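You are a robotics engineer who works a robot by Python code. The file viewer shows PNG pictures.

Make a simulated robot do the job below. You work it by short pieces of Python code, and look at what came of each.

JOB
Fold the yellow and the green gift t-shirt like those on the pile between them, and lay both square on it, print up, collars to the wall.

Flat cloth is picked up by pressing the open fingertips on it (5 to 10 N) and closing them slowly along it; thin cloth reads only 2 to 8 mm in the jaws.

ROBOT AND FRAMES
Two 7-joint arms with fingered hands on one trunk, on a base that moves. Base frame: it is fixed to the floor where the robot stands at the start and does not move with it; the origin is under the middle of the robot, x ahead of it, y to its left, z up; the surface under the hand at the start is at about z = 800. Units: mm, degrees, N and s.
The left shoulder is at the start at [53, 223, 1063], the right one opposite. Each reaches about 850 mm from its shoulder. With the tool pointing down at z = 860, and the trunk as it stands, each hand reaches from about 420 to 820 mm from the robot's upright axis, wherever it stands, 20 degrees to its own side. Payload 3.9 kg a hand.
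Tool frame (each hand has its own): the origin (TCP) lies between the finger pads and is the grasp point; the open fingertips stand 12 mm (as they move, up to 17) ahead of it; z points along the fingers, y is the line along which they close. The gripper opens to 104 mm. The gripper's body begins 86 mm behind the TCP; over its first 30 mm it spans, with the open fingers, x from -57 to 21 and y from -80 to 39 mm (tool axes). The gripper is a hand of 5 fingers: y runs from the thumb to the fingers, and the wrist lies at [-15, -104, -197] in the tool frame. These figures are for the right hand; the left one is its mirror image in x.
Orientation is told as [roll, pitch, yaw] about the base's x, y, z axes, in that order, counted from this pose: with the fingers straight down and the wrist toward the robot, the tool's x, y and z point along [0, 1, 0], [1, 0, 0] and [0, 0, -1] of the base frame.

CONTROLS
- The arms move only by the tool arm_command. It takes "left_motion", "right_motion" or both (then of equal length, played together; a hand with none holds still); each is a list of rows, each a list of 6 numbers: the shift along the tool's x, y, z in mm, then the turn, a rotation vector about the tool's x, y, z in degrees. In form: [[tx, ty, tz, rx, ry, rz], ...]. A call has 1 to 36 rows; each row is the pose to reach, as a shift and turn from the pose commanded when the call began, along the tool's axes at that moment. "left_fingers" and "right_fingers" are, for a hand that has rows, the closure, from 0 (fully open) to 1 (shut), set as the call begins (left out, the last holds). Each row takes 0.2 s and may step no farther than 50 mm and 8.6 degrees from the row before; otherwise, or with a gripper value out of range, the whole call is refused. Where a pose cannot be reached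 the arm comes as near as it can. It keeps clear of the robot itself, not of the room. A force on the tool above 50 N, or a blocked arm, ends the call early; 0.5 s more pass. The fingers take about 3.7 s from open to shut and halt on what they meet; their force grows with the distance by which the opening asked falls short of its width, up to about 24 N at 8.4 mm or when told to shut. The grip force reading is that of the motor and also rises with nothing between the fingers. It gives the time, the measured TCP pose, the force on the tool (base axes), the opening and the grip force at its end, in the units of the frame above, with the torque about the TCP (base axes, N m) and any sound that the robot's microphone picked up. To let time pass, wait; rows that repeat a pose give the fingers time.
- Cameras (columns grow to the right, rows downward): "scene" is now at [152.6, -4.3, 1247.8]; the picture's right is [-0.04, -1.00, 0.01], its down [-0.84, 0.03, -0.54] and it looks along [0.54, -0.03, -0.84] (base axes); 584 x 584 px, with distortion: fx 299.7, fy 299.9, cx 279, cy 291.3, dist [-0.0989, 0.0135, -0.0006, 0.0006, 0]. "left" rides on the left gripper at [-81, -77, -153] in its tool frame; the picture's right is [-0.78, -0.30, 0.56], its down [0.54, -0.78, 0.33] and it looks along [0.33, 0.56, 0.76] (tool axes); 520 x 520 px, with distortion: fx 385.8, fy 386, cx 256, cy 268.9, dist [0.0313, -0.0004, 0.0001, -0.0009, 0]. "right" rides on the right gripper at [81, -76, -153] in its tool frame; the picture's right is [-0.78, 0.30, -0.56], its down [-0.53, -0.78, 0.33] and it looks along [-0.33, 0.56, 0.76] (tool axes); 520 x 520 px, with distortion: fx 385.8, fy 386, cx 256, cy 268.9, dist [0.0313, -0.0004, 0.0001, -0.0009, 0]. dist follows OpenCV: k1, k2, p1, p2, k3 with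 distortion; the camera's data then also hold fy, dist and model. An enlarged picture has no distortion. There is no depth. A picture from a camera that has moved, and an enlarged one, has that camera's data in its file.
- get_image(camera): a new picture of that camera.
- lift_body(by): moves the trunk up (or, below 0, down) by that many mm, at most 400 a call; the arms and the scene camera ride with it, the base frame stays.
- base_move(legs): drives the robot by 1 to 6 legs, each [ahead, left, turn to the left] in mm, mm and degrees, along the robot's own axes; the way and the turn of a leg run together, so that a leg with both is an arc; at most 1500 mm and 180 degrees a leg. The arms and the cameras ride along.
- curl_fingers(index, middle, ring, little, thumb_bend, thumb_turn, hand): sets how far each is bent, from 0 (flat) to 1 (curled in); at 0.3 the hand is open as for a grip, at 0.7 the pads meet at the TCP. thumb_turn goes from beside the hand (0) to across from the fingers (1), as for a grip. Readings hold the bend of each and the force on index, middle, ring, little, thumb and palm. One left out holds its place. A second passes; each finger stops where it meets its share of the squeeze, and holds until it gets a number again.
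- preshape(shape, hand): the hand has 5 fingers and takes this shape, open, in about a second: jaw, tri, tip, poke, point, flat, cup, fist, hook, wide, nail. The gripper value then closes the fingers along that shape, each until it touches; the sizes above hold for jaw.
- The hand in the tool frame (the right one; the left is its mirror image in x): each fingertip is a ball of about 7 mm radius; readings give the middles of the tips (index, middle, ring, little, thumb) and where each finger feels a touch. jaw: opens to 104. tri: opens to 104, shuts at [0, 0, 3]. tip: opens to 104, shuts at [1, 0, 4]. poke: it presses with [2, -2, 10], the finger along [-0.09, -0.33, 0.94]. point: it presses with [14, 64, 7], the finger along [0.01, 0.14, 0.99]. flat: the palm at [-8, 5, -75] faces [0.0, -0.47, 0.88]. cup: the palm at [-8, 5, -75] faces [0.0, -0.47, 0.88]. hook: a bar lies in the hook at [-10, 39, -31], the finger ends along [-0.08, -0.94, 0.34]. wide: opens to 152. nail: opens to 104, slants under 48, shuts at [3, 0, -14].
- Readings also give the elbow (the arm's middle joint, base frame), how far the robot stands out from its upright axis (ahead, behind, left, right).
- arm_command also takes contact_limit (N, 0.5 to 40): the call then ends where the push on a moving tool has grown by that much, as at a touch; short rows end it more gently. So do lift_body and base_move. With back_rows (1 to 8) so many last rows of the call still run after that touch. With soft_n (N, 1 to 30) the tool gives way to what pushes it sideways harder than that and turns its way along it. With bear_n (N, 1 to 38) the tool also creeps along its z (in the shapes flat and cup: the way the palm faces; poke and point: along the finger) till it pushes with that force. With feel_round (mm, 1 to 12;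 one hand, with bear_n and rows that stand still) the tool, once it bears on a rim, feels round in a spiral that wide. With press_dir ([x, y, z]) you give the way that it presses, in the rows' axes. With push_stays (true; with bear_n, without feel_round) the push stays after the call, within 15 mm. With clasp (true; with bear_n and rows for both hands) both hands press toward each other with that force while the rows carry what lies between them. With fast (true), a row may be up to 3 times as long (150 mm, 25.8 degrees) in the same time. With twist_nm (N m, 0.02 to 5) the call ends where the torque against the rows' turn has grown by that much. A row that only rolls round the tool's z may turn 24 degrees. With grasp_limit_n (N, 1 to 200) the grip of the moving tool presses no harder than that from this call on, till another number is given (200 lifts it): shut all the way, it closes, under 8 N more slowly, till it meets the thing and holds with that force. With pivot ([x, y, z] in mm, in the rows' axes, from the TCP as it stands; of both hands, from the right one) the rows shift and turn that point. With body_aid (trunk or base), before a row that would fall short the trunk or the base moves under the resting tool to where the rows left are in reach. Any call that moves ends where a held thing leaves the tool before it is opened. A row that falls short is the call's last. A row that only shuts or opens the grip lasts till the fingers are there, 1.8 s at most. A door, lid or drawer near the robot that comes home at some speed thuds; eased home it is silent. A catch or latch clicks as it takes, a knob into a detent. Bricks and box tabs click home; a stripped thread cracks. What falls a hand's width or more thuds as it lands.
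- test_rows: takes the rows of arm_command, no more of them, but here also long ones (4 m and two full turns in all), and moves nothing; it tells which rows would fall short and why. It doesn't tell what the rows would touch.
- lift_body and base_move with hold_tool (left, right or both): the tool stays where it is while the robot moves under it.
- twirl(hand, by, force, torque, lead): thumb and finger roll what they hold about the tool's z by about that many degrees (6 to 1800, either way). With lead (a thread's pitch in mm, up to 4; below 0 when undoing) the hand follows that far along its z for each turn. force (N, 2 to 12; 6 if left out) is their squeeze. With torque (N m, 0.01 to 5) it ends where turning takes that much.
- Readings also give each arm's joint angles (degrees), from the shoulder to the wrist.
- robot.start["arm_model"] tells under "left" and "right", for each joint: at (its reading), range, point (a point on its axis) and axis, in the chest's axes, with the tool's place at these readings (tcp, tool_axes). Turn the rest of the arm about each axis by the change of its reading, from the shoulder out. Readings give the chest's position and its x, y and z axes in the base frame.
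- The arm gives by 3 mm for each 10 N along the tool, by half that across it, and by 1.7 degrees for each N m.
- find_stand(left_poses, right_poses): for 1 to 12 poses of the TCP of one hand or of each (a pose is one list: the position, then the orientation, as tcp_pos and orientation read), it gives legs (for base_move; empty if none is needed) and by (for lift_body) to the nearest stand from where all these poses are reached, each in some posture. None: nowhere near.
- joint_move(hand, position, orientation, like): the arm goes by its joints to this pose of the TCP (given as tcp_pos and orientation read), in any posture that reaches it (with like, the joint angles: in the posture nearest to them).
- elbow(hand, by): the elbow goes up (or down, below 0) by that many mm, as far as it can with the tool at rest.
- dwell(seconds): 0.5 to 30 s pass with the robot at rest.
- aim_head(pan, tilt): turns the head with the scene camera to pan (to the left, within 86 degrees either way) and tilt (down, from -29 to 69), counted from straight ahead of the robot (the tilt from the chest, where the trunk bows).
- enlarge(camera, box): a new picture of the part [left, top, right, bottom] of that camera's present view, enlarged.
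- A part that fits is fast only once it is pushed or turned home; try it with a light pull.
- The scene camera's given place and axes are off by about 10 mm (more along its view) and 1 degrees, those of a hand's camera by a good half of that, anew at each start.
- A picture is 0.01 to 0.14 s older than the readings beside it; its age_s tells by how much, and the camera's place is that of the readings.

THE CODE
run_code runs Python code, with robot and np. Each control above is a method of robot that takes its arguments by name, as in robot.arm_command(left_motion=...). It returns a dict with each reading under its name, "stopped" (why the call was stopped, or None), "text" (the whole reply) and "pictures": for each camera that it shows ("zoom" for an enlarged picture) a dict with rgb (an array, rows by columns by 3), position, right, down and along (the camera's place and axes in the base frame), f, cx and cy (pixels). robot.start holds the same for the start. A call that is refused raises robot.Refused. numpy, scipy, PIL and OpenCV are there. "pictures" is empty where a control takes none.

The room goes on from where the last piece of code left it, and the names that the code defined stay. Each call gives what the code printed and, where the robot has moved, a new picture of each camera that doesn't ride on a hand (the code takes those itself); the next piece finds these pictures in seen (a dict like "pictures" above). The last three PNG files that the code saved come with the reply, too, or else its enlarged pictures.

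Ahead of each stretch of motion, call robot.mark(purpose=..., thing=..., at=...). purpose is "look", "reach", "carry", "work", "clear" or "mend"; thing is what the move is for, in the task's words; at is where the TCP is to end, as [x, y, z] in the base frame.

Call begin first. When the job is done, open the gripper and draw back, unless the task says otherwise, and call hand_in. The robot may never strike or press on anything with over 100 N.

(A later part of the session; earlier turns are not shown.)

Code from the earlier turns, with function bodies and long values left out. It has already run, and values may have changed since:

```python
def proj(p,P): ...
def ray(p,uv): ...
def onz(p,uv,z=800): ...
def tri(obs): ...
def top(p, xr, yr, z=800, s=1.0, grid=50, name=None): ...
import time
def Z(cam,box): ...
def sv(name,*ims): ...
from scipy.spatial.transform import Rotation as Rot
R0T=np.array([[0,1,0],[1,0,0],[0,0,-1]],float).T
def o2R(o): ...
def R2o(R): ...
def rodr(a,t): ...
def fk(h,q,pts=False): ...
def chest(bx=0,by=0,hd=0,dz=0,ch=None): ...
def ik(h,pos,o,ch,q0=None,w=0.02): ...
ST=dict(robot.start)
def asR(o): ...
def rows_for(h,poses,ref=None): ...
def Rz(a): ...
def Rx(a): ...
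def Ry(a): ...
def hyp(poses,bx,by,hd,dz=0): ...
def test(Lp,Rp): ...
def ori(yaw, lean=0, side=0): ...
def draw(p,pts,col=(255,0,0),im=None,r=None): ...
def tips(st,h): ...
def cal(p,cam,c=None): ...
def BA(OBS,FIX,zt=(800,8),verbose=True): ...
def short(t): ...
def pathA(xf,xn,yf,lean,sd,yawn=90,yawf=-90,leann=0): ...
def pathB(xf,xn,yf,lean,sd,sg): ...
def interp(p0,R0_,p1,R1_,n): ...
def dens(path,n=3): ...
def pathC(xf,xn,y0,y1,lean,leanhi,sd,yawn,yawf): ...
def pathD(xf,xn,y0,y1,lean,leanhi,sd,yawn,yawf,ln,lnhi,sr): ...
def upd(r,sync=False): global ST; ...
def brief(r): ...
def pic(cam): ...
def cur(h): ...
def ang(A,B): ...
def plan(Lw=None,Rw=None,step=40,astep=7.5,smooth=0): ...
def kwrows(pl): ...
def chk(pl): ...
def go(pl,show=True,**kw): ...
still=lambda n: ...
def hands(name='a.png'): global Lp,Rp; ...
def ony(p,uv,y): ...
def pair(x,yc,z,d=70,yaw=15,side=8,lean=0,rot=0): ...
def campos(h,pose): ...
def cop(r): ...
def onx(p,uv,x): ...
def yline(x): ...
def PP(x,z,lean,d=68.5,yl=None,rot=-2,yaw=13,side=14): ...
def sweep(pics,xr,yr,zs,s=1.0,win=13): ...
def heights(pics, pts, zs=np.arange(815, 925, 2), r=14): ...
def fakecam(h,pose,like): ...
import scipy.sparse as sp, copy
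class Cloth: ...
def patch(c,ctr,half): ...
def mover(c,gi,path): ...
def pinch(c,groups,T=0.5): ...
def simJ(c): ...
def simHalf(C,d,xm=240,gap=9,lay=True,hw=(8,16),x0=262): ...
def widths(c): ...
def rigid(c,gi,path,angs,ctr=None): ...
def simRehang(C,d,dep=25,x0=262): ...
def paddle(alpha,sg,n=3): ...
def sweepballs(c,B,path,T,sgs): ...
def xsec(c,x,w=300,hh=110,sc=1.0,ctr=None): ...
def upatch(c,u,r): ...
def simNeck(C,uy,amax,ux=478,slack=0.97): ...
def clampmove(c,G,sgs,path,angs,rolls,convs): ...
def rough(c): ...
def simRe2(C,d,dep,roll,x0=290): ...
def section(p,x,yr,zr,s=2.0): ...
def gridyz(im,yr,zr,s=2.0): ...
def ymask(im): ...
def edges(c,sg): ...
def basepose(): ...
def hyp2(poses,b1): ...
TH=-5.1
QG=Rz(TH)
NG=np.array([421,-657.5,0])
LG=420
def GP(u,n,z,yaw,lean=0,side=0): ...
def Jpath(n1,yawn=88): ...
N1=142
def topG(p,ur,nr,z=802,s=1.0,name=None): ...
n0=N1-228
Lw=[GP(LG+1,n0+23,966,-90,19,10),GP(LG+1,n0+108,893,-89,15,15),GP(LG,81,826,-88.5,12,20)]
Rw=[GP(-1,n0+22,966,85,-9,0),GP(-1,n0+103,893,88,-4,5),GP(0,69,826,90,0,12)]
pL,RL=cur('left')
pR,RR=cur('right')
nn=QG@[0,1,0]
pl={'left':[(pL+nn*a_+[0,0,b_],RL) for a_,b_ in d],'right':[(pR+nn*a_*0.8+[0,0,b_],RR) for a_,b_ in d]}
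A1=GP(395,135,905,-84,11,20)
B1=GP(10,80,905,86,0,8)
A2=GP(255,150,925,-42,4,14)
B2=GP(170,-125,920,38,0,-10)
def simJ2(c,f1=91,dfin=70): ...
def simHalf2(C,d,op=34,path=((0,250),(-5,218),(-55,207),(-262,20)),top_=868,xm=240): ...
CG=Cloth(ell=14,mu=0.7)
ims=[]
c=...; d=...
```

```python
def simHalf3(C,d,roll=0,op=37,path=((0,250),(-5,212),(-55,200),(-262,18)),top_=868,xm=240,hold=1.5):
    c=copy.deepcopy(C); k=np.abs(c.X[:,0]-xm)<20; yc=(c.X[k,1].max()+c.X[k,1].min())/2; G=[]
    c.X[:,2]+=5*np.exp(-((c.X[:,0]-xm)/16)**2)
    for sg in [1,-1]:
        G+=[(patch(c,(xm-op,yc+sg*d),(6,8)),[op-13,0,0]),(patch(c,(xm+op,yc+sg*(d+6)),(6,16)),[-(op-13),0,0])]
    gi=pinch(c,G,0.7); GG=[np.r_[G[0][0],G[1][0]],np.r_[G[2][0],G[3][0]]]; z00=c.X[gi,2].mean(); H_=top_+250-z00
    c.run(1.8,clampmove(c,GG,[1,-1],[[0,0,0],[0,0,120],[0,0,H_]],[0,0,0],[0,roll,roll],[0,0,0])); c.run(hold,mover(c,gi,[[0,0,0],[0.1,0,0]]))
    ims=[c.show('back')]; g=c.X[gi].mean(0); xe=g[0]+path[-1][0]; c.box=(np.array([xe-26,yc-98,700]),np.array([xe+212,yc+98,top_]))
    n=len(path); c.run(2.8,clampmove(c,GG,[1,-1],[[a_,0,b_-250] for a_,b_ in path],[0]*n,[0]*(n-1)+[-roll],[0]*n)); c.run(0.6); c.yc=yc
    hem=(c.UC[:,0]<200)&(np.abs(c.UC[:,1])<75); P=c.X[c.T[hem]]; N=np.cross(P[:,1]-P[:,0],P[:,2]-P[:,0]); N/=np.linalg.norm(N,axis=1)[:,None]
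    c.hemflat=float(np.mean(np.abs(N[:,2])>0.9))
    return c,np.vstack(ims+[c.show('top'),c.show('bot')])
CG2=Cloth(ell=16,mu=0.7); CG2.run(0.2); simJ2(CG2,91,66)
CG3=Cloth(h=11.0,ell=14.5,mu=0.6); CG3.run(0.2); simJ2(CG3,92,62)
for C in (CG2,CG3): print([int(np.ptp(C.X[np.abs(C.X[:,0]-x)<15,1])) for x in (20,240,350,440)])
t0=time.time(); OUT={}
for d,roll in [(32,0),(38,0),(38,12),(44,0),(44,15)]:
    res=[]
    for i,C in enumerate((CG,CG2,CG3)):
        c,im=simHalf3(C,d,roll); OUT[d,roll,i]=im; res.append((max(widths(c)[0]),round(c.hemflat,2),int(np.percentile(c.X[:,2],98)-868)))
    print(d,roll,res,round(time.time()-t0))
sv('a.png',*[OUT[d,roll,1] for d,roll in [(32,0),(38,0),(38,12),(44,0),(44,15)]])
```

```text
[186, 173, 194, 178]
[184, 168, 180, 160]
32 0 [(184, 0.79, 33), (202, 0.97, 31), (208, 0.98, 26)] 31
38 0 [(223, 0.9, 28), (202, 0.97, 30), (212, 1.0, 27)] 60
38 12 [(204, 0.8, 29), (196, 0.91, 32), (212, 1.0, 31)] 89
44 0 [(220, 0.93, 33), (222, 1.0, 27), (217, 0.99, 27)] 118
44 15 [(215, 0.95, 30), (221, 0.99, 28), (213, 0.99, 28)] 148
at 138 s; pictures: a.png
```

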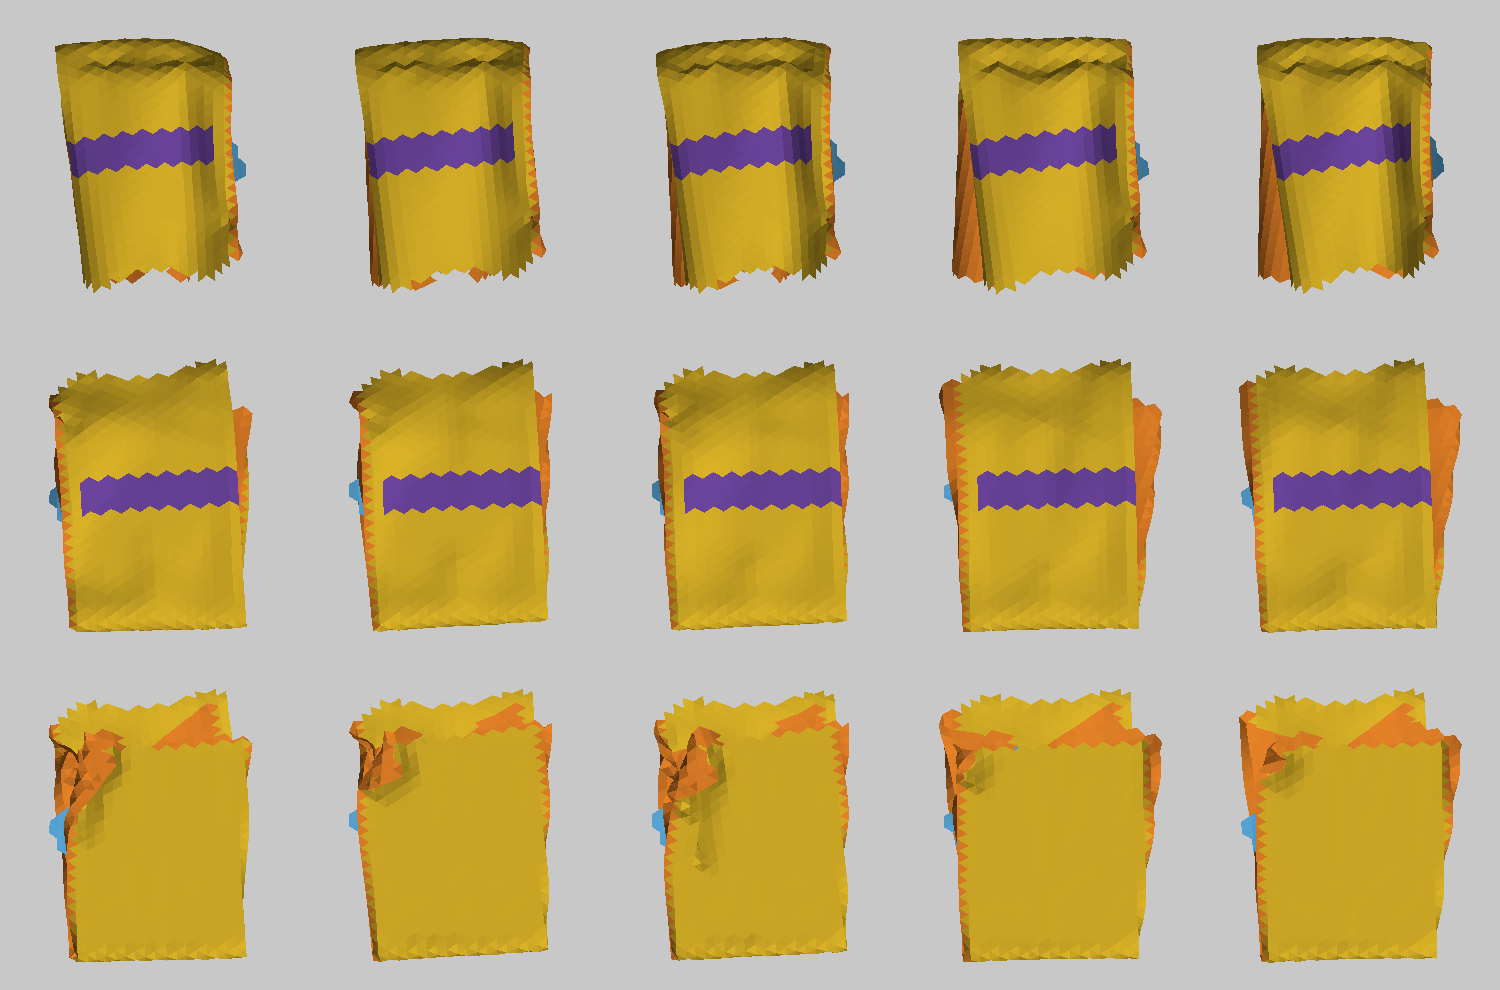

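```python
def ori2(sg,yaw,roll,pitch,lean=0): return Ry(-lean)@Rz(-sg*yaw)@Rx(-sg*roll)@Ry(-pitch)@R0T
def pair2(c,rot,d=44,yaw=24,roll=16,pitch=3.6,lean=0):
    Q=Rz(rot); c=np.array(c,float)
    return (c+Q@[0,d,0],Q@ori2(1,yaw,roll,pitch,lean)),(c+Q@[0,-d,0],Q@ori2(-1,yaw,roll,pitch,lean))
CGc=NG+QG@[219,2.5,0]; ROT=TH+2; print(CGc)
a1,b1_=pair2(CGc+[0,0,868],ROT,56,26,16); a2,b2=pair2(CGc+[0,0,829],ROT,47.5)
a3,b3=pair2(CGc+[0,0,817],ROT,44.5)
print('cam gap',[np.linalg.norm(campos('left',x)-campos('right',y)).round() for x,y in [(a1,b1_),(a2,b2),(a3,b3)]])
print((a3[0]+np.array(ST['left_fingertips'])@a3[1].T).round(1),(b3[0]+np.array(ST['right_fingertips'])@b3[1].T).round(1))
W=[(a1,b1_),(a2,b2),(a3,b3),pair2(CGc+[10,0,1130],ROT,44.5,lean=12),pair2(CGc+[255,0,1110],ROT,44.5,lean=22),pair2(CGc+[0,0,900],ROT,44.5,lean=16)]
print(chk(plan([w[0] for w in W],[w[1] for w in W],step=45,astep=10)))
robot.mark(purpose='reach',thing='green t-shirt, both side flaps at half length',at=list(a3[0].round()))
pl=plan([a1,a2],[b1_,b2],step=[24,13],smooth=1); c=chk(pl); print(c)
r=go(pl,show=False,left_fingers=0.42,right_fingers=0.42)
r=upd(robot.arm_command(left_motion=still(8),right_motion=still(8),bear_n=7),True); brief(r); print(cop(r))
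print(tips(r,'left').round(1),tips(r,'right').round(1)); hands()
```

```text
[ 639.35522907 -674.47774835    0.        ]
cam gap [np.float64(120.0), np.float64(97.0), np.float64(91.0)]
[[ 668.1 -650.4  816.6]
 [ 676.5 -636.6  811.9]
 [ 683.9 -620.7  811.2]
 [ 692.8 -605.   819.6]
 [ 611.1 -615.3  812.5]] [[ 666.8 -700.8  816.9]
 [ 671.9 -716.8  812. ]
 [ 677.8 -731.5  811.6]
 [ 686.7 -748.8  818.4]
 [ 604.7 -729.9  812.4]]
every row is in reach
every row is in reach
t 143.1 stopped None
  left [640.6, -629.9, 818.2] [-15.8, -3.6, -26.1] F [-0.9, 1.8, 7.8] w 60.0 g 0.0 ff [0.1, 0.0, 0.1, 0.0, 0.1, 0.0]
     q [72.4, 41.0, -71.8, 117.5, 48.4, -63.0, 59.9] el [481.1, -230.0, 955.0]
  right [637.8, -718.3, 816.7] [16.1, -3.3, 19.9] F [-1.0, -1.7, 6.5] w 59.7 g 0.1 ff [0.0, 0.0, 0.0, 0.0, 0.1, 0.0]
     q [63.0, 39.3, -59.3, 115.1, -128.1, 66.1, -133.7] el [391.0, -1066.0, 919.0]
  base [157.9, -627.1, -5.1] chest [169.1, -627.7, 1069.7] ["left joints allow a turn about the tool's z of: [210.0, -120.0]", "right joints allow a turn about the tool's z of: [320.0, -20.0]"]
{'left': array([30.76923077,  5.12820513]), 'right': array([-3.07692308, -7.69230769])}
[[ 671.5 -652.7  818.4]
 [ 678.3 -637.7  813.2]
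 [ 685.9 -623.1  813.6]
 [ 695.8 -607.2  820.6]
 [ 605.5 -613.2  812.4]] [[ 670.6 -699.3  817.3]
 [ 677.1 -714.8  811.7]
 [ 683.2 -730.6  811.1]
 [ 690.5 -746.8  818.5]
 [ 602.1 -730.2  811.9]]
at 143 s; pictures: scene, a.png
```

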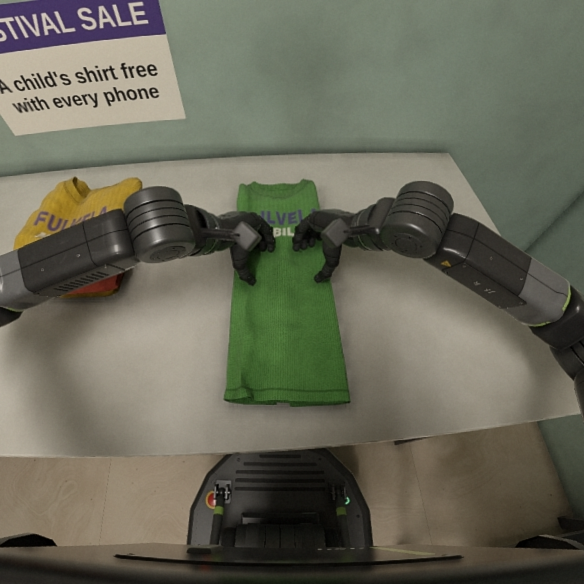

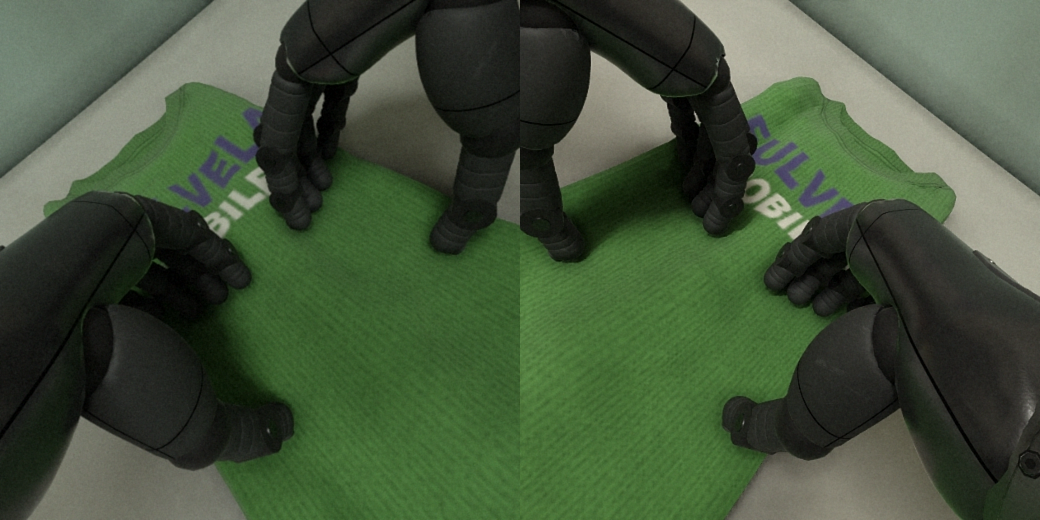

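```python
def simHalf4(C,d,sk,op=37,path=((0,250),(-5,212),(-55,200),(-262,18)),top_=868,xm=240,hold=1.2):
    c=copy.deepcopy(C); k=np.abs(c.X[:,0]-xm)<20; yc=(c.X[k,1].max()+c.X[k,1].min())/2; G=[]
    c.X[:,2]+=5*np.exp(-((c.X[:,0]-xm)/16)**2)
    st,sf=max(sk,0),max(-sk,0)
    for sg in [1,-1]:
        G+=[(patch(c,(xm-op,yc+sg*(d+st)),(6,8)),[op-13,-sg*st,0]),(patch(c,(xm+op,yc+sg*(d+6+sf)),(6,16)),[-(op-13),-sg*sf,0])]
    gi=pinch(c,G,0.7); z00=c.X[gi,2].mean(); H_=top_+250-z00
    c.run(1.6,mover(c,gi,[[0,0,0],[0,0,H_]])); c.run(hold,mover(c,gi,[[0,0,0],[0.1,0,0]]))
    ims=[c.show('back')]; g=c.X[gi].mean(0); xe=g[0]+path[-1][0]; c.box=(np.array([xe-26,yc-98,700]),np.array([xe+212,yc+98,top_]))
    c.run(2.6,mover(c,gi,[[a_,0,b_-250] for a_,b_ in path])); c.run(0.6); c.yc=yc
    hem=(c.UC[:,0]<200)&(np.abs(c.UC[:,1])<75); P=c.X[c.T[hem]]; N=np.cross(P[:,1]-P[:,0],P[:,2]-P[:,0]); N/=np.linalg.norm(N,axis=1)[:,None]
    c.hemflat=float(np.mean(np.abs(N[:,2])>0.9)); col=(c.U[:,0]>300)&(np.abs(c.U[:,1])<184)
    c.wc=int(np.ptp(c.X[col,1])); c.wh=int(np.ptp(c.X[c.U[:,0]<150,1]))
    return c,np.vstack(ims+[c.show('top'),c.show('bot')])
t0=time.time(); KK=[(44,-8),(44,0),(44,12),(44,24),(37,12)]
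for d,sk in KK:
    res=[]
    for i,C in enumerate((CG,CG2,CG3)):
        c,im=simHalf4(C,d,sk); OUT[d,sk,i]=im; res.append((c.wc,c.wh,round(c.hemflat,2),int(np.percentile(c.X[:,2],98)-868)))
    print(d,sk,res,round(time.time()-t0))
sv('a.png',*[OUT[d,sk,1] for d,sk in KK])
```

```text
44 -8 [(207, 214, 0.95, 32), (225, 208, 1.0, 34), (209, 205, 1.0, 32)] 25
44 0 [(195, 206, 0.93, 32), (192, 205, 1.0, 27), (199, 201, 0.99, 29)] 51
44 12 [(212, 216, 1.0, 31), (186, 214, 0.99, 33), (197, 209, 0.99, 31)] 78
44 24 [(197, 218, 0.92, 37), (192, 207, 1.0, 31), (208, 220, 0.95, 33)] 107
37 12 [(201, 205, 0.98, 32), (199, 198, 0.97, 30), (199, 183, 0.99, 31)] 134
at 143 s; pictures: a.png
```

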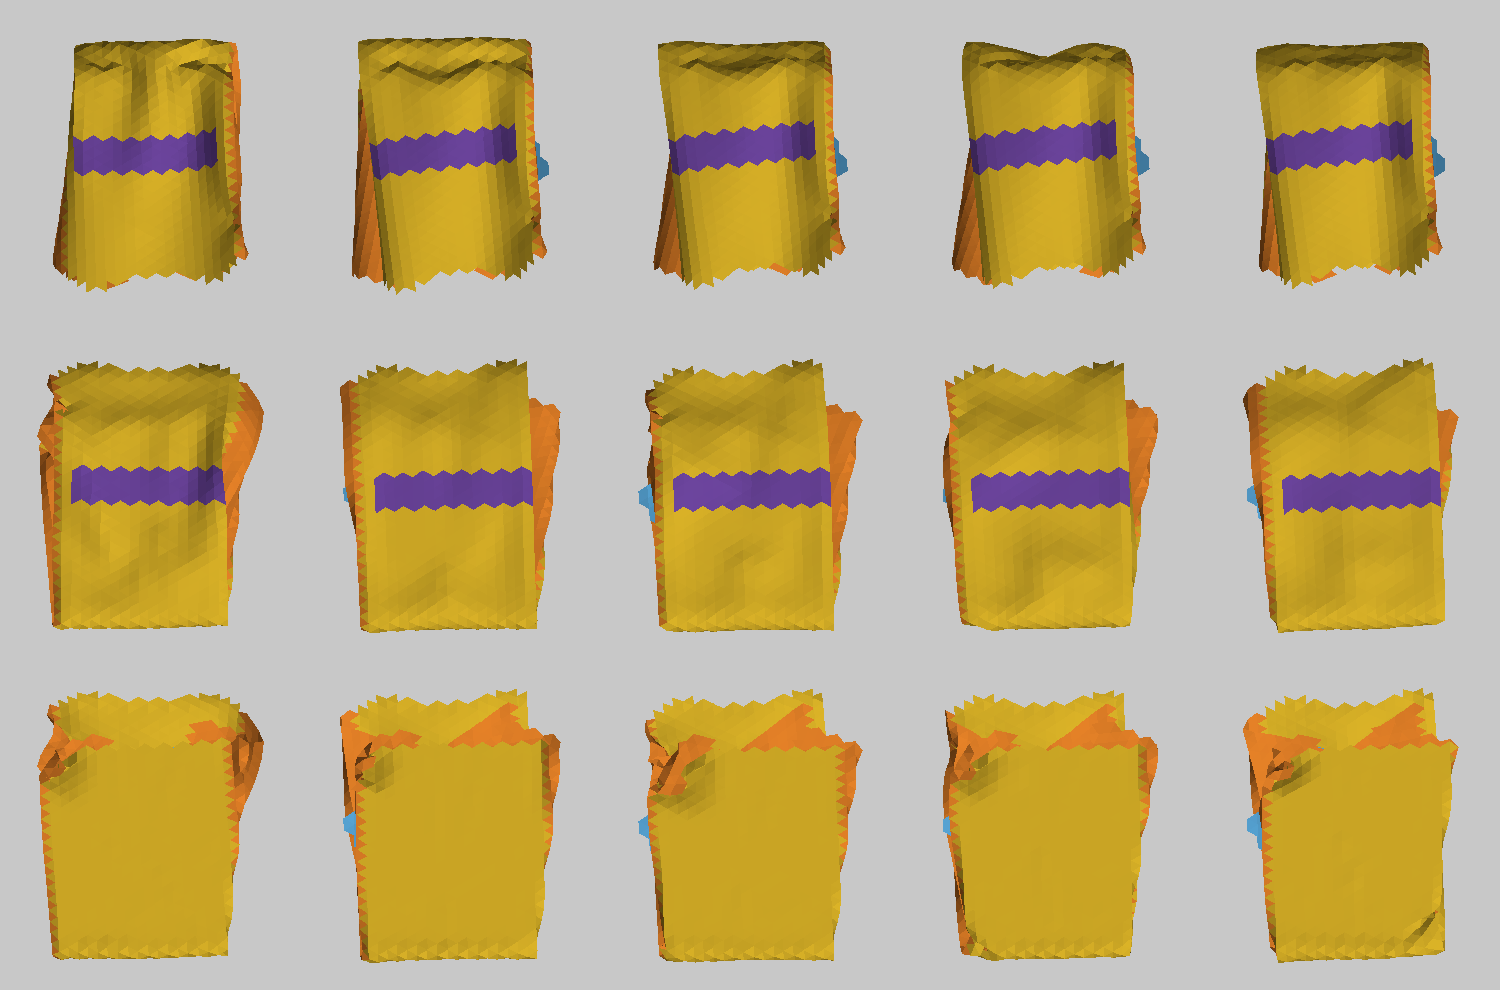

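```python
robot.mark(purpose='work',thing='green t-shirt, pinch up the half fold',at=[640,-632,817])
an=np.array([0.1,0.3,0.6,0.9,1.3,1.8,2.4,3.0,3.6,4,4,4,4]); sh=np.minimum(1,np.arange(1,14)/10)*3
def rws(h,extra):
    p,R=cur(h); sg=1 if h=='left' else -1
    return rows_for(h,[(p+Rz(ROT)@[0,-sg*s_,0],R@Rot.from_rotvec([-(a_+extra),0,0],degrees=True).as_matrix()) for a_,s_ in zip(an,sh)],(p,R))
r=upd(robot.arm_command(left_motion=rws('left',1.2),right_motion=rws('right',0),bear_n=8,left_fingers=1,right_fingers=1),True); brief(r)
print(r['left_fingertips'],r['right_fingertips'])
hands(); S=pic('scene'); sv('b.png',topG(S,(-80,520),(-160,180),810,1.3))
```

```text
t 146.6 stopped None
  left [639.5, -634.9, 819.1] [-16.2, -8.3, -24.9] F [0.0, -3.1, 7.9] w 0.0 g 23.8 ff [0.0, 0.0, 0.1, 0.0, 0.0, 0.0]
     q [69.7, 41.6, -71.4, 120.4, 40.7, -61.4, 63.8] el [474.0, -227.0, 945.0]
  right [637.4, -712.7, 817.9] [16.2, -7.6, 18.9] F [0.7, 3.5, 8.1] w 0.0 g 23.9 ff [0.0, 0.1, 0.0, 0.0, 0.1, 0.0]
     q [60.7, 39.9, -59.0, 117.9, -133.8, 63.5, -130.9] el [383.0, -1069.0, 911.0]
  base [157.9, -627.1, -5.1] chest [169.3, -627.6, 1069.6] ["left joints allow a turn about the tool's z of: [210.0, -120.0]", "right joints allow a turn about the tool's z of: [320.0, -30.0]"]
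[[-6.4, 7.5, 4.8], [11.4, 8.4, 4.4], [27.3, 5.9, -0.1], [42.9, 2.8, -11.9], [0.3, -9.9, 2.9]] [[4.7, 3.2, 4.9], [-11.8, 4.6, 4.0], [-28.7, 5.9, -0.6], [-43.2, 1.3, -12.2], [0.9, -12.4, 4.0]]
at 148 s; pictures: scene, a.png, b.png
```

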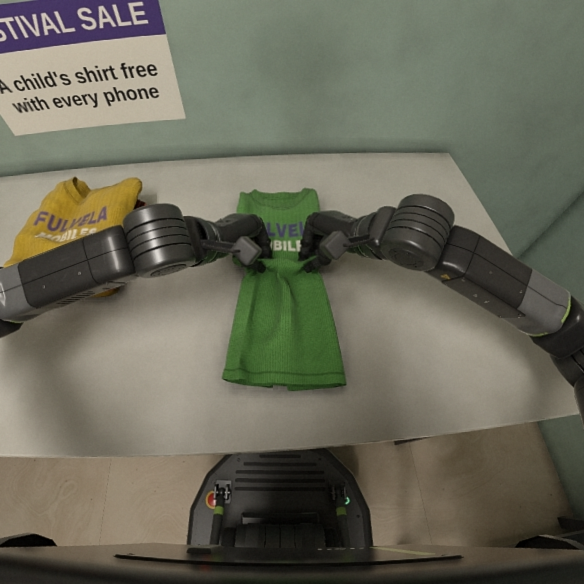

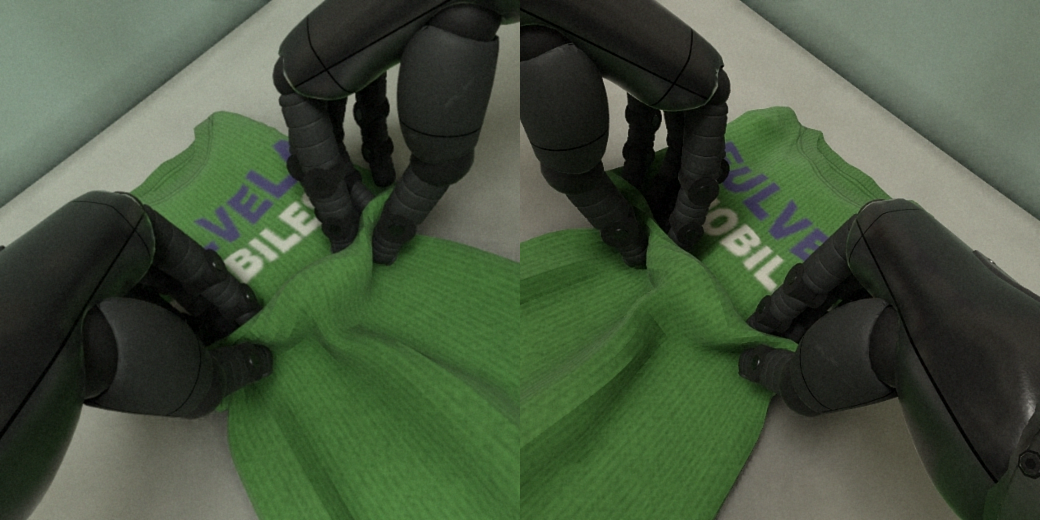

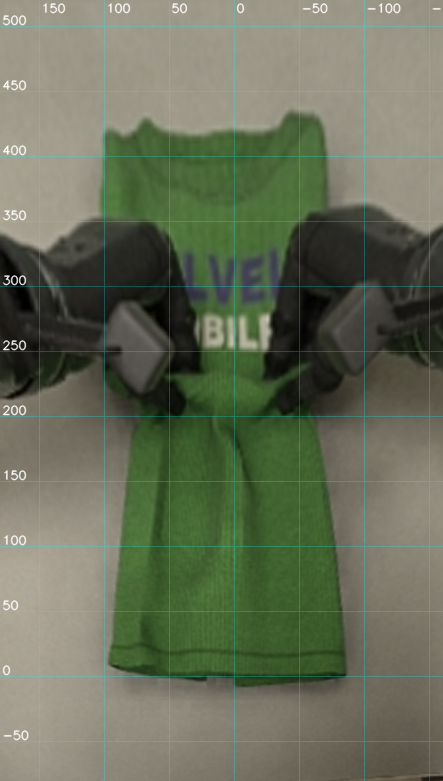

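```python
zl=cal(Z('left',[200,170,440,410]),'left'); zr=cal(Z('right',[80,170,320,410]),'right'); sv('a.png',zl['rgb'],zr['rgb'])
def simHalf5(C,d,sk,op=37,path=((0,250),(-5,212),(-55,200),(-262,18)),top_=868,xm=240,hold=1.2):
    c=copy.deepcopy(C); k=np.abs(c.X[:,0]-xm)<20; yc=(c.X[k,1].max()+c.X[k,1].min())/2; G=[]
    c.X[:,2]+=5*np.exp(-((c.X[:,0]-xm)/16)**2)
    for sg in [1,-1]:
        G+=[(patch(c,(xm-op,yc+sg*(d+sk)),(6,8)),[op-13,-sg*sk,0]),(patch(c,(xm+op,yc+sg*(d+6)),(6,16)),[-(op-13),0,0])]
    gi=pinch(c,G,0.7); gi=gi[np.abs(c.U[gi,1])<88]; z00=c.X[gi,2].mean(); H_=top_+250-z00
    c.run(1.6,mover(c,gi,[[0,0,0],[0,0,H_]])); c.run(hold,mover(c,gi,[[0,0,0],[0.1,0,0]]))
    ims=[c.show('back')]; g=c.X[gi].mean(0); xe=g[0]+path[-1][0]; c.box=(np.array([xe-26,yc-98,700]),np.array([xe+212,yc+98,top_]))
    c.run(2.6,mover(c,gi,[[a_,0,b_-250] for a_,b_ in path])); c.run(0.6); c.yc=yc
    col=(c.U[:,0]>300)&(np.abs(c.U[:,1])<184); c.wc=int(np.ptp(c.X[col,1])); c.wh=int(np.ptp(c.X[c.U[:,0]<150,1]))
    return c,np.vstack(ims+[c.show('top'),c.show('bot')])
ims=[]
for C in (CG,CG2,CG3):
    c,im=simHalf5(C,40,16); ims.append(im); print(c.wc,c.wh,widths(c))
sv('b.png',*ims)
```

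```text
243 213 ([130, 161, 194, 222, 237, 243, 210], 'len', 267, 'zmax', 914)
260 212 ([123, 152, 181, 220, 247, 260, 208], 'len', 266, 'zmax', 916)
206 219 ([139, 186, 216, 230, 238, 250, 239], 'len', 264, 'zmax', 913)
at 152 s; pictures: a.png, b.png
```

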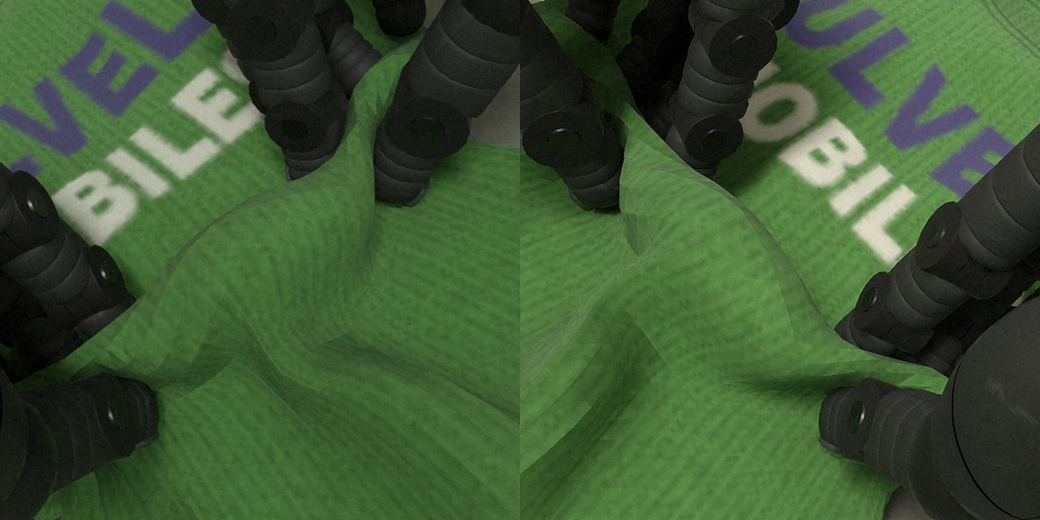

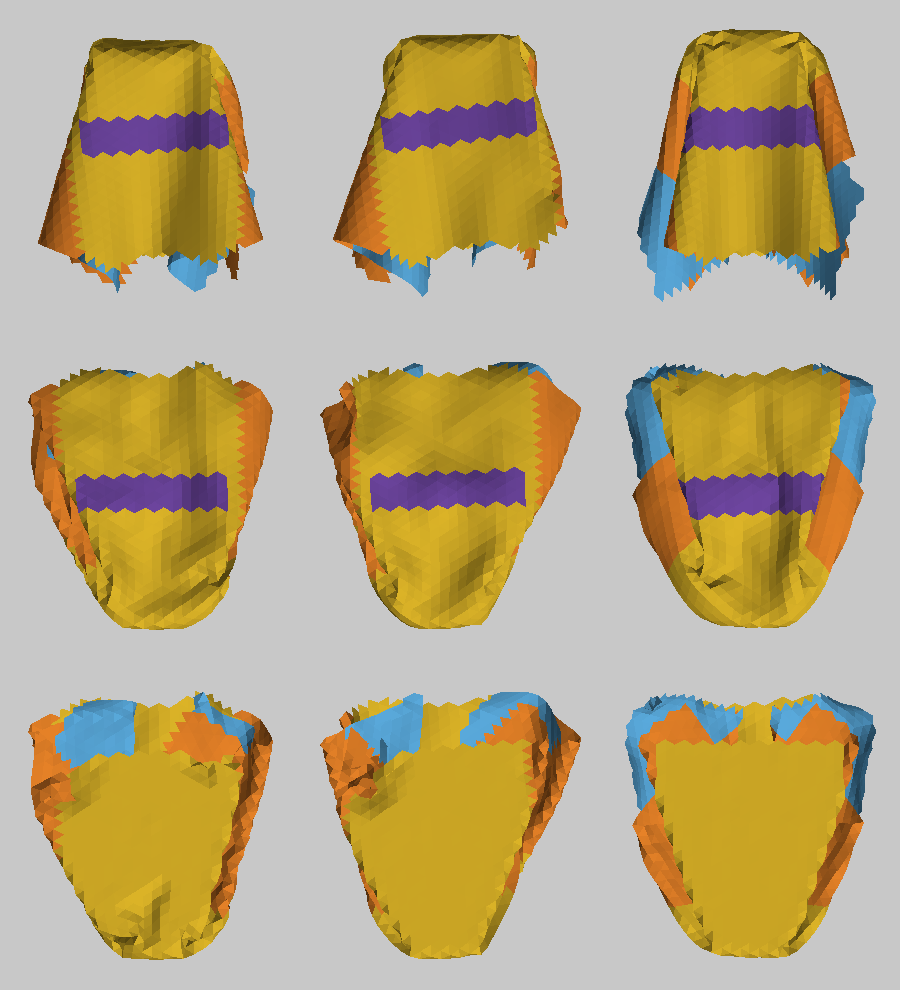

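```python
print(tips(r,'left').round(1),tips(r,'right').round(1),cop(r))
print(r['left_bend'],r['right_bend'])
a=cal(Z('scene',[220,200,350,330]),'scene'); b=cal(Z('scene',[210,340,360,420]),'scene')
zl=cal(Z('left',[150,280,300,430]),'left'); zr=cal(Z('right',[210,280,360,430]),'right')
def gam(im,g=0.6): return (255*(im/255.)**g).astype(np.uint8)
sv('a.png',gam(a['rgb']),gam(b['rgb'])); sv('b.png',gam(zl['rgb']),gam(zr['rgb']))
```

```text
[[ 643.4 -645.   817.4]
 [ 652.1 -630.   813. ]
 [ 656.8 -614.   812.5]
 [ 660.8 -595.7  819. ]
 [ 630.8 -631.4  814.8]] [[ 638.9 -706.   815. ]
 [ 645.9 -720.6  811.4]
 [ 652.8 -736.7  811.3]
 [ 653.2 -754.7  817.7]
 [ 625.6 -714.7  812.7]] {'left': array([10.12658228,  7.59493671]), 'right': array([9.87654321, 3.7037037 ])}
[0.67, 0.69, 0.7, 0.72, 0.7, 1.0] [0.69, 0.7, 0.71, 0.72, 0.68, 1.0]
at 157 s; pictures: a.png, b.png
```

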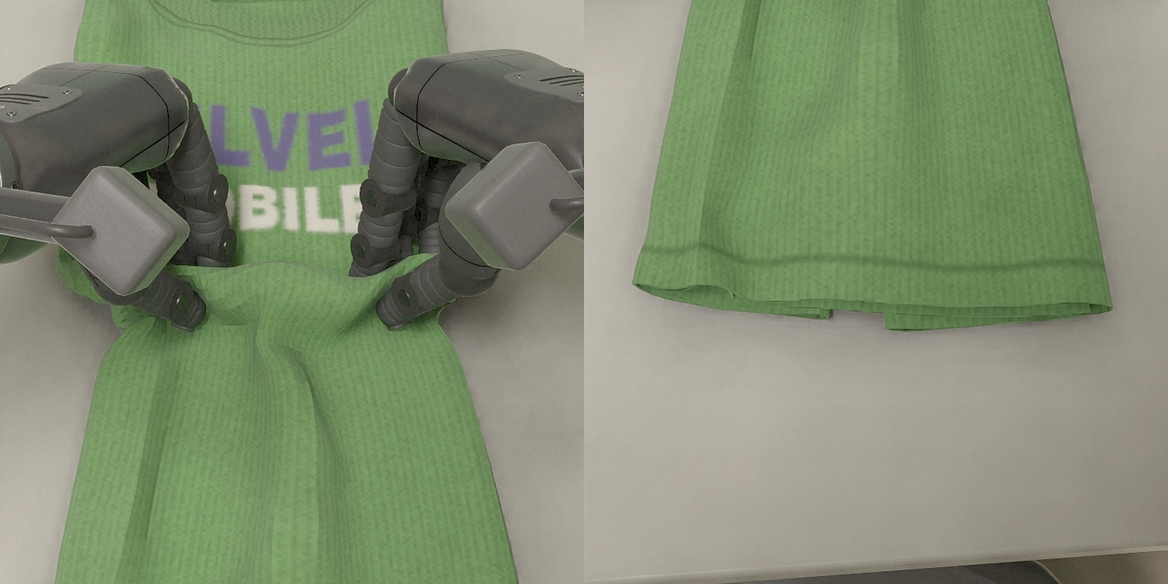

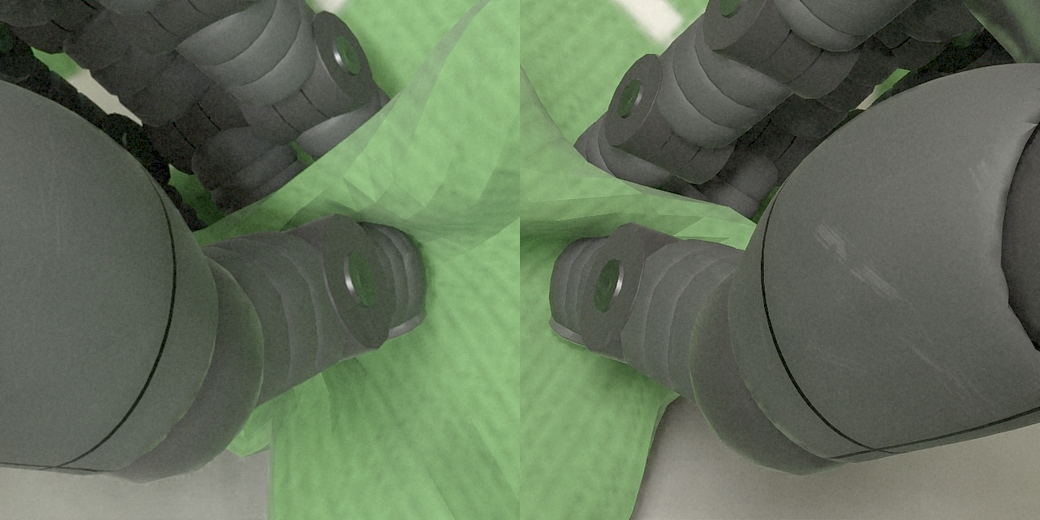

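```python
robot.mark(purpose='mend',thing='green t-shirt, grip the half fold deeper so the flaps are caught',at=[639,-629,816])
pL,RL=cur('left'); pR,RR=cur('right'); Cm=(pL+pR)/2; Cm[2]=0; Cm[0]+=1.0
aU,bU=pair2(Cm+[0,0,829],ROT,43,22,15,6); aV,bV=pair2(Cm+[0,0,829],ROT,47,14,12,3.6)
pl={'left':[(pL+[0,0,4],RL),(pL+[0,0,8],RL),(pL+[0,0,10],RL)]+interp(pL+[0,0,10],RL,*aU,2)+interp(*aU,*aV,4),
    'right':[(pR+[0,0,4],RR),(pR+[0,0,8],RR),(pR+[0,0,10],RR)]+interp(pR+[0,0,10],RR,*bU,2)+interp(*bU,*bV,4)}
print(chk(pl),np.linalg.norm(campos('left',aV)-campos('right',bV)))
r=go(pl,left_fingers=0.55,right_fingers=0.55); hands()
a=cal(Z('scene',[210,180,360,420]),'scene'); sv('b.png',gam(a['rgb'],0.8))
```

```text
every row is in reach 41.278806190846154
t 159.4 stopped None
  left [641.8, -625.0, 824.9] [-12.1, -3.3, -16.0] F [0.0, 0.5, 0.2] w 46.7 g 0.0 ff [0.0, 0.0, 0.0, 0.0, 0.0, 0.0]
     q [72.9, 37.7, -71.4, 120.8, 40.4, -76.0, 71.6] el [490.0, -246.0, 953.0]
  right [636.8, -722.5, 824.6] [12.0, -3.1, 10.1] F [-0.2, -0.3, 0.1] w 47.1 g 0.1 ff [0.1, 0.0, 0.0, 0.0, 0.1, 0.1]
     q [64.3, 36.8, -60.3, 119.6, -138.2, 77.2, -120.9] el [402.0, -1055.0, 919.0]
  base [157.9, -627.1, -5.1] chest [170.8, -627.8, 1069.6] ["left joints allow a turn about the tool's z of: [220.0, -110.0]", "right joints allow a turn about the tool's z of: [310.0, -40.0]"]
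at 159 s; pictures: scene, a.png, b.png
```

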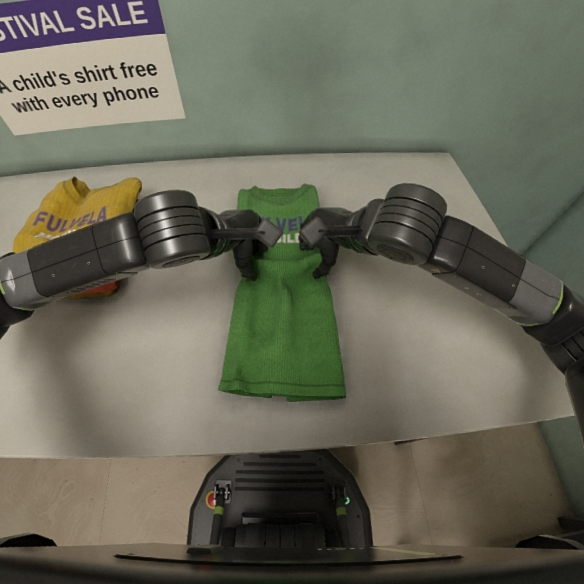

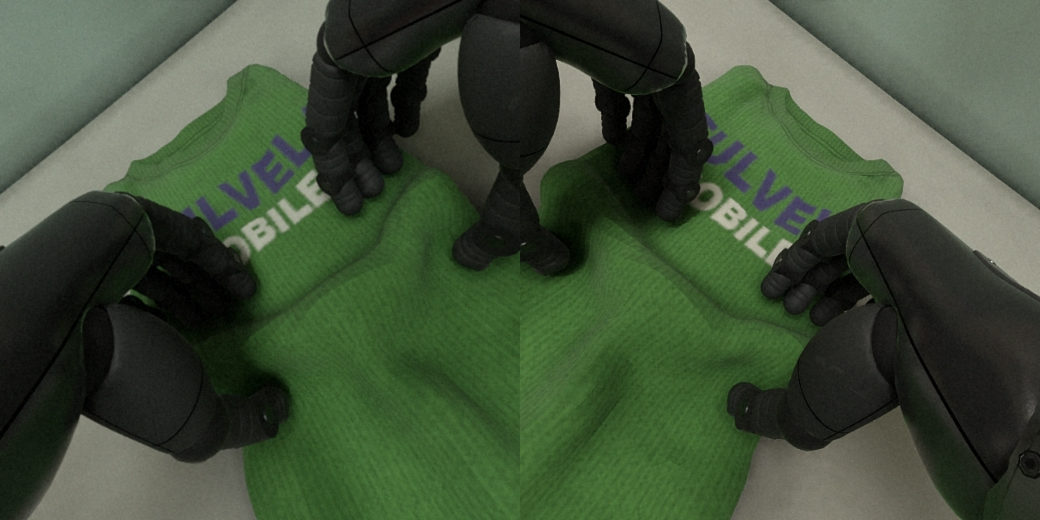

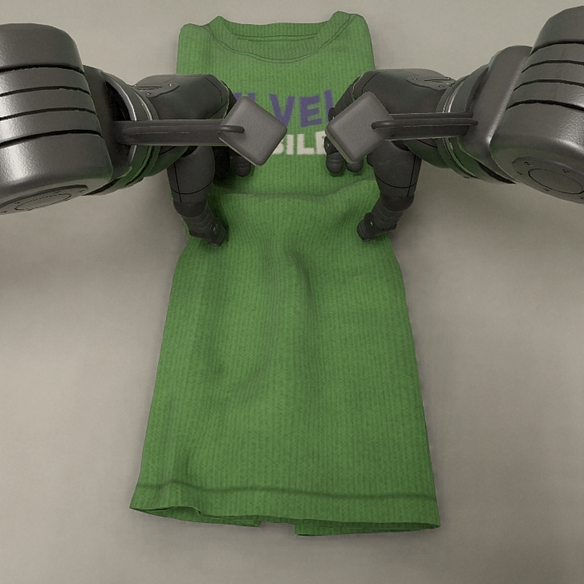

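```python
def shift_rows(h,dn,dr,n):
    p,R=cur(h); sg=1 if h=='left' else -1
    return rows_for(h,[(p+Rz(ROT)@[0,-sg*dn*min(1,(i+1)/2),0],R@Rot.from_rotvec([-dr*min(1,(i+1)/2),0,0],degrees=True).as_matrix()) for i in range(n)],(p,R))
r=upd(robot.arm_command(left_motion=shift_rows('left',1.5,1.2,8),right_motion=shift_rows('right',1.5,0.8,8),bear_n=10),True); brief(r); print(cop(r))
print(tips(r,'left').round(1),tips(r,'right').round(1)); hands()
```

```text
t 161.4 stopped None
  left [641.8, -629.3, 817.7] [-11.9, -4.6, -16.0] F [-1.0, 2.3, 9.9] w 46.7 g 0.0 ff [0.0, 0.1, 0.0, 0.0, 0.0, 0.0]
     q [71.6, 37.0, -72.1, 120.5, 37.3, -75.2, 72.2] el [489.0, -250.0, 946.0]
  right [637.6, -719.3, 816.8] [11.7, -3.6, 9.5] F [-1.0, -2.2, 9.8] w 46.7 g 0.0 ff [0.0, 0.0, 0.0, 0.0, 0.0, 0.0]
     q [63.4, 36.1, -61.2, 119.0, -140.5, 76.6, -120.1] el [402.0, -1052.0, 914.0]
  base [157.9, -627.1, -5.1] chest [168.6, -627.6, 1069.7] ["left joints allow a turn about the tool's z of: [220.0, -110.0]", "right joints allow a turn about the tool's z of: [310.0, -40.0]"]
{'left': array([-14.14141414,  11.11111111]), 'right': array([-27.55102041, -10.20408163])}
[[ 668.7 -644.   817.2]
 [ 674.3 -627.9  813.8]
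 [ 679.8 -612.2  814.7]
 [ 685.3 -595.4  823.1]
 [ 611.6 -621.7  812. ]] [[ 666.9 -707.2  815.9]
 [ 670.1 -723.5  812.7]
 [ 673.1 -741.5  813.8]
 [ 677.6 -758.   821.8]
 [ 607.6 -723.7  811.5]]
at 162 s; pictures: scene, a.png
```

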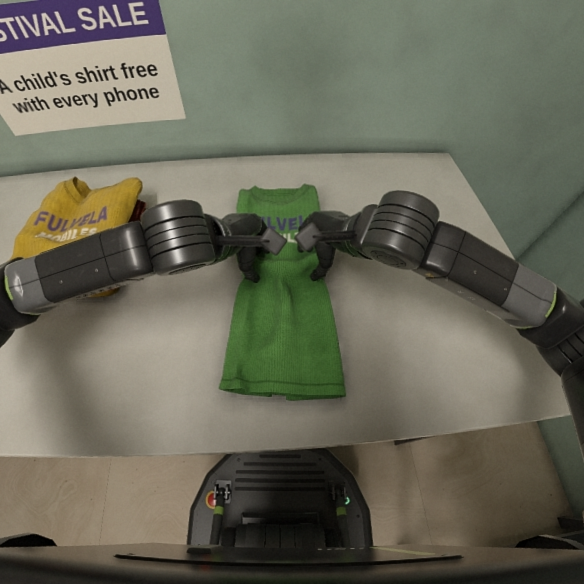

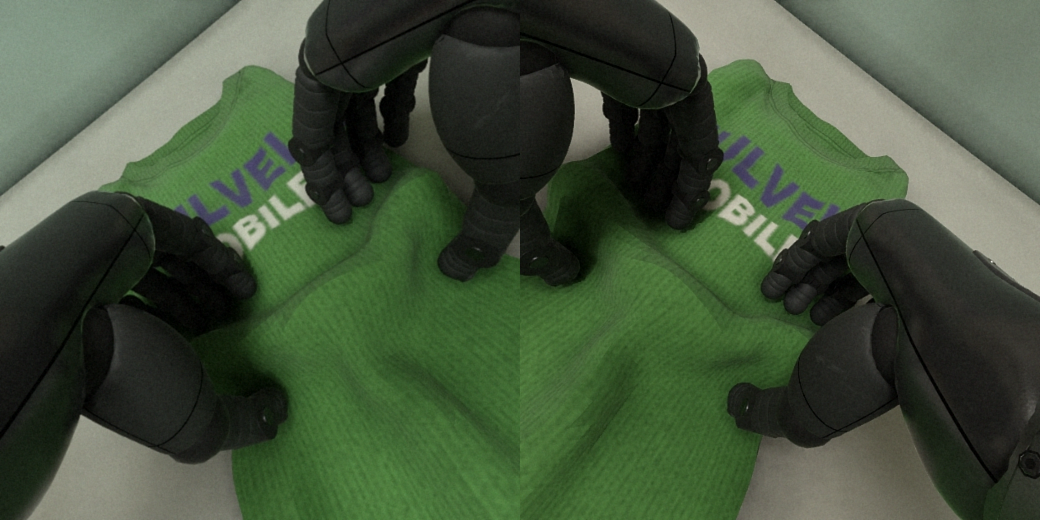

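```python
an=np.array([0,0.1,0.4,0.8,1.4,2.1,3.0,3.8,4.2,4.2,4.2,4.2])
r=upd(robot.arm_command(left_motion=[[0,0,0,-float(a_),0,0] for a_ in an],right_motion=[[0,0,0,-float(a_)+0.5,0,0] for a_ in an],bear_n=10,left_fingers=1,right_fingers=1),True); brief(r)
print(r['left_fingertips'],r['right_fingertips']); print(tips(r,'left').round(1),tips(r,'right').round(1))
hands(); S=pic('scene'); zl=cal(Z('left',[200,150,480,430]),'left'); zr=cal(Z('right',[40,150,320,430]),'right')
sv('b.png',topG(S,(-80,520),(-160,180),810,1.0),gam(zl['rgb'],.8),gam(zr['rgb'],.8))
```

```text
t 164.5 stopped None
  left [642.2, -630.2, 818.2] [-12.2, -9.1, -15.1] F [0.4, -0.9, 9.6] w 0.0 g 23.9 ff [0.0, 0.0, 0.0, 0.0, 0.0, 0.0]
     q [69.6, 37.7, -72.6, 123.0, 30.4, -74.4, 74.8] el [483.9, -246.0, 938.0]
  right [637.3, -717.1, 817.7] [12.0, -8.0, 9.0] F [-0.4, 2.3, 9.4] w 0.0 g 23.9 ff [0.0, 0.0, 0.0, 0.0, 0.0, 0.0]
     q [61.4, 37.1, -61.6, 121.7, -146.3, 74.3, -118.0] el [393.0, -1056.0, 908.0]
  base [157.9, -627.0, -5.1] chest [168.8, -627.2, 1069.6] ["left joints allow a turn about the tool's z of: [230.0, -100.0]", "right joints allow a turn about the tool's z of: [310.0, -40.0]"]
[[-6.5, 3.2, 4.6], [9.8, 3.9, 3.3], [26.3, 0.8, 0.1], [41.2, 1.7, -12.1], [-0.6, -14.8, 3.1]] [[4.6, 5.4, 4.9], [-14.4, 4.5, 4.3], [-28.5, 1.3, 0.8], [-43.3, 2.6, -13.2], [0.1, -12.1, 3.9]]
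[[ 643.8 -638.2  815.6]
 [ 649.  -622.8  813.6]
 [ 650.5 -605.8  812.7]
 [ 654.5 -589.2  821.5]
 [ 628.2 -627.7  813. ]] [[ 642.2 -710.7  814.7]
 [ 644.8 -729.3  811.2]
 [ 643.8 -744.1  811.2]
 [ 646.4 -761.3  821.9]
 [ 625.8 -718.   812.3]]
at 164 s; pictures: scene, a.png, b.png
```

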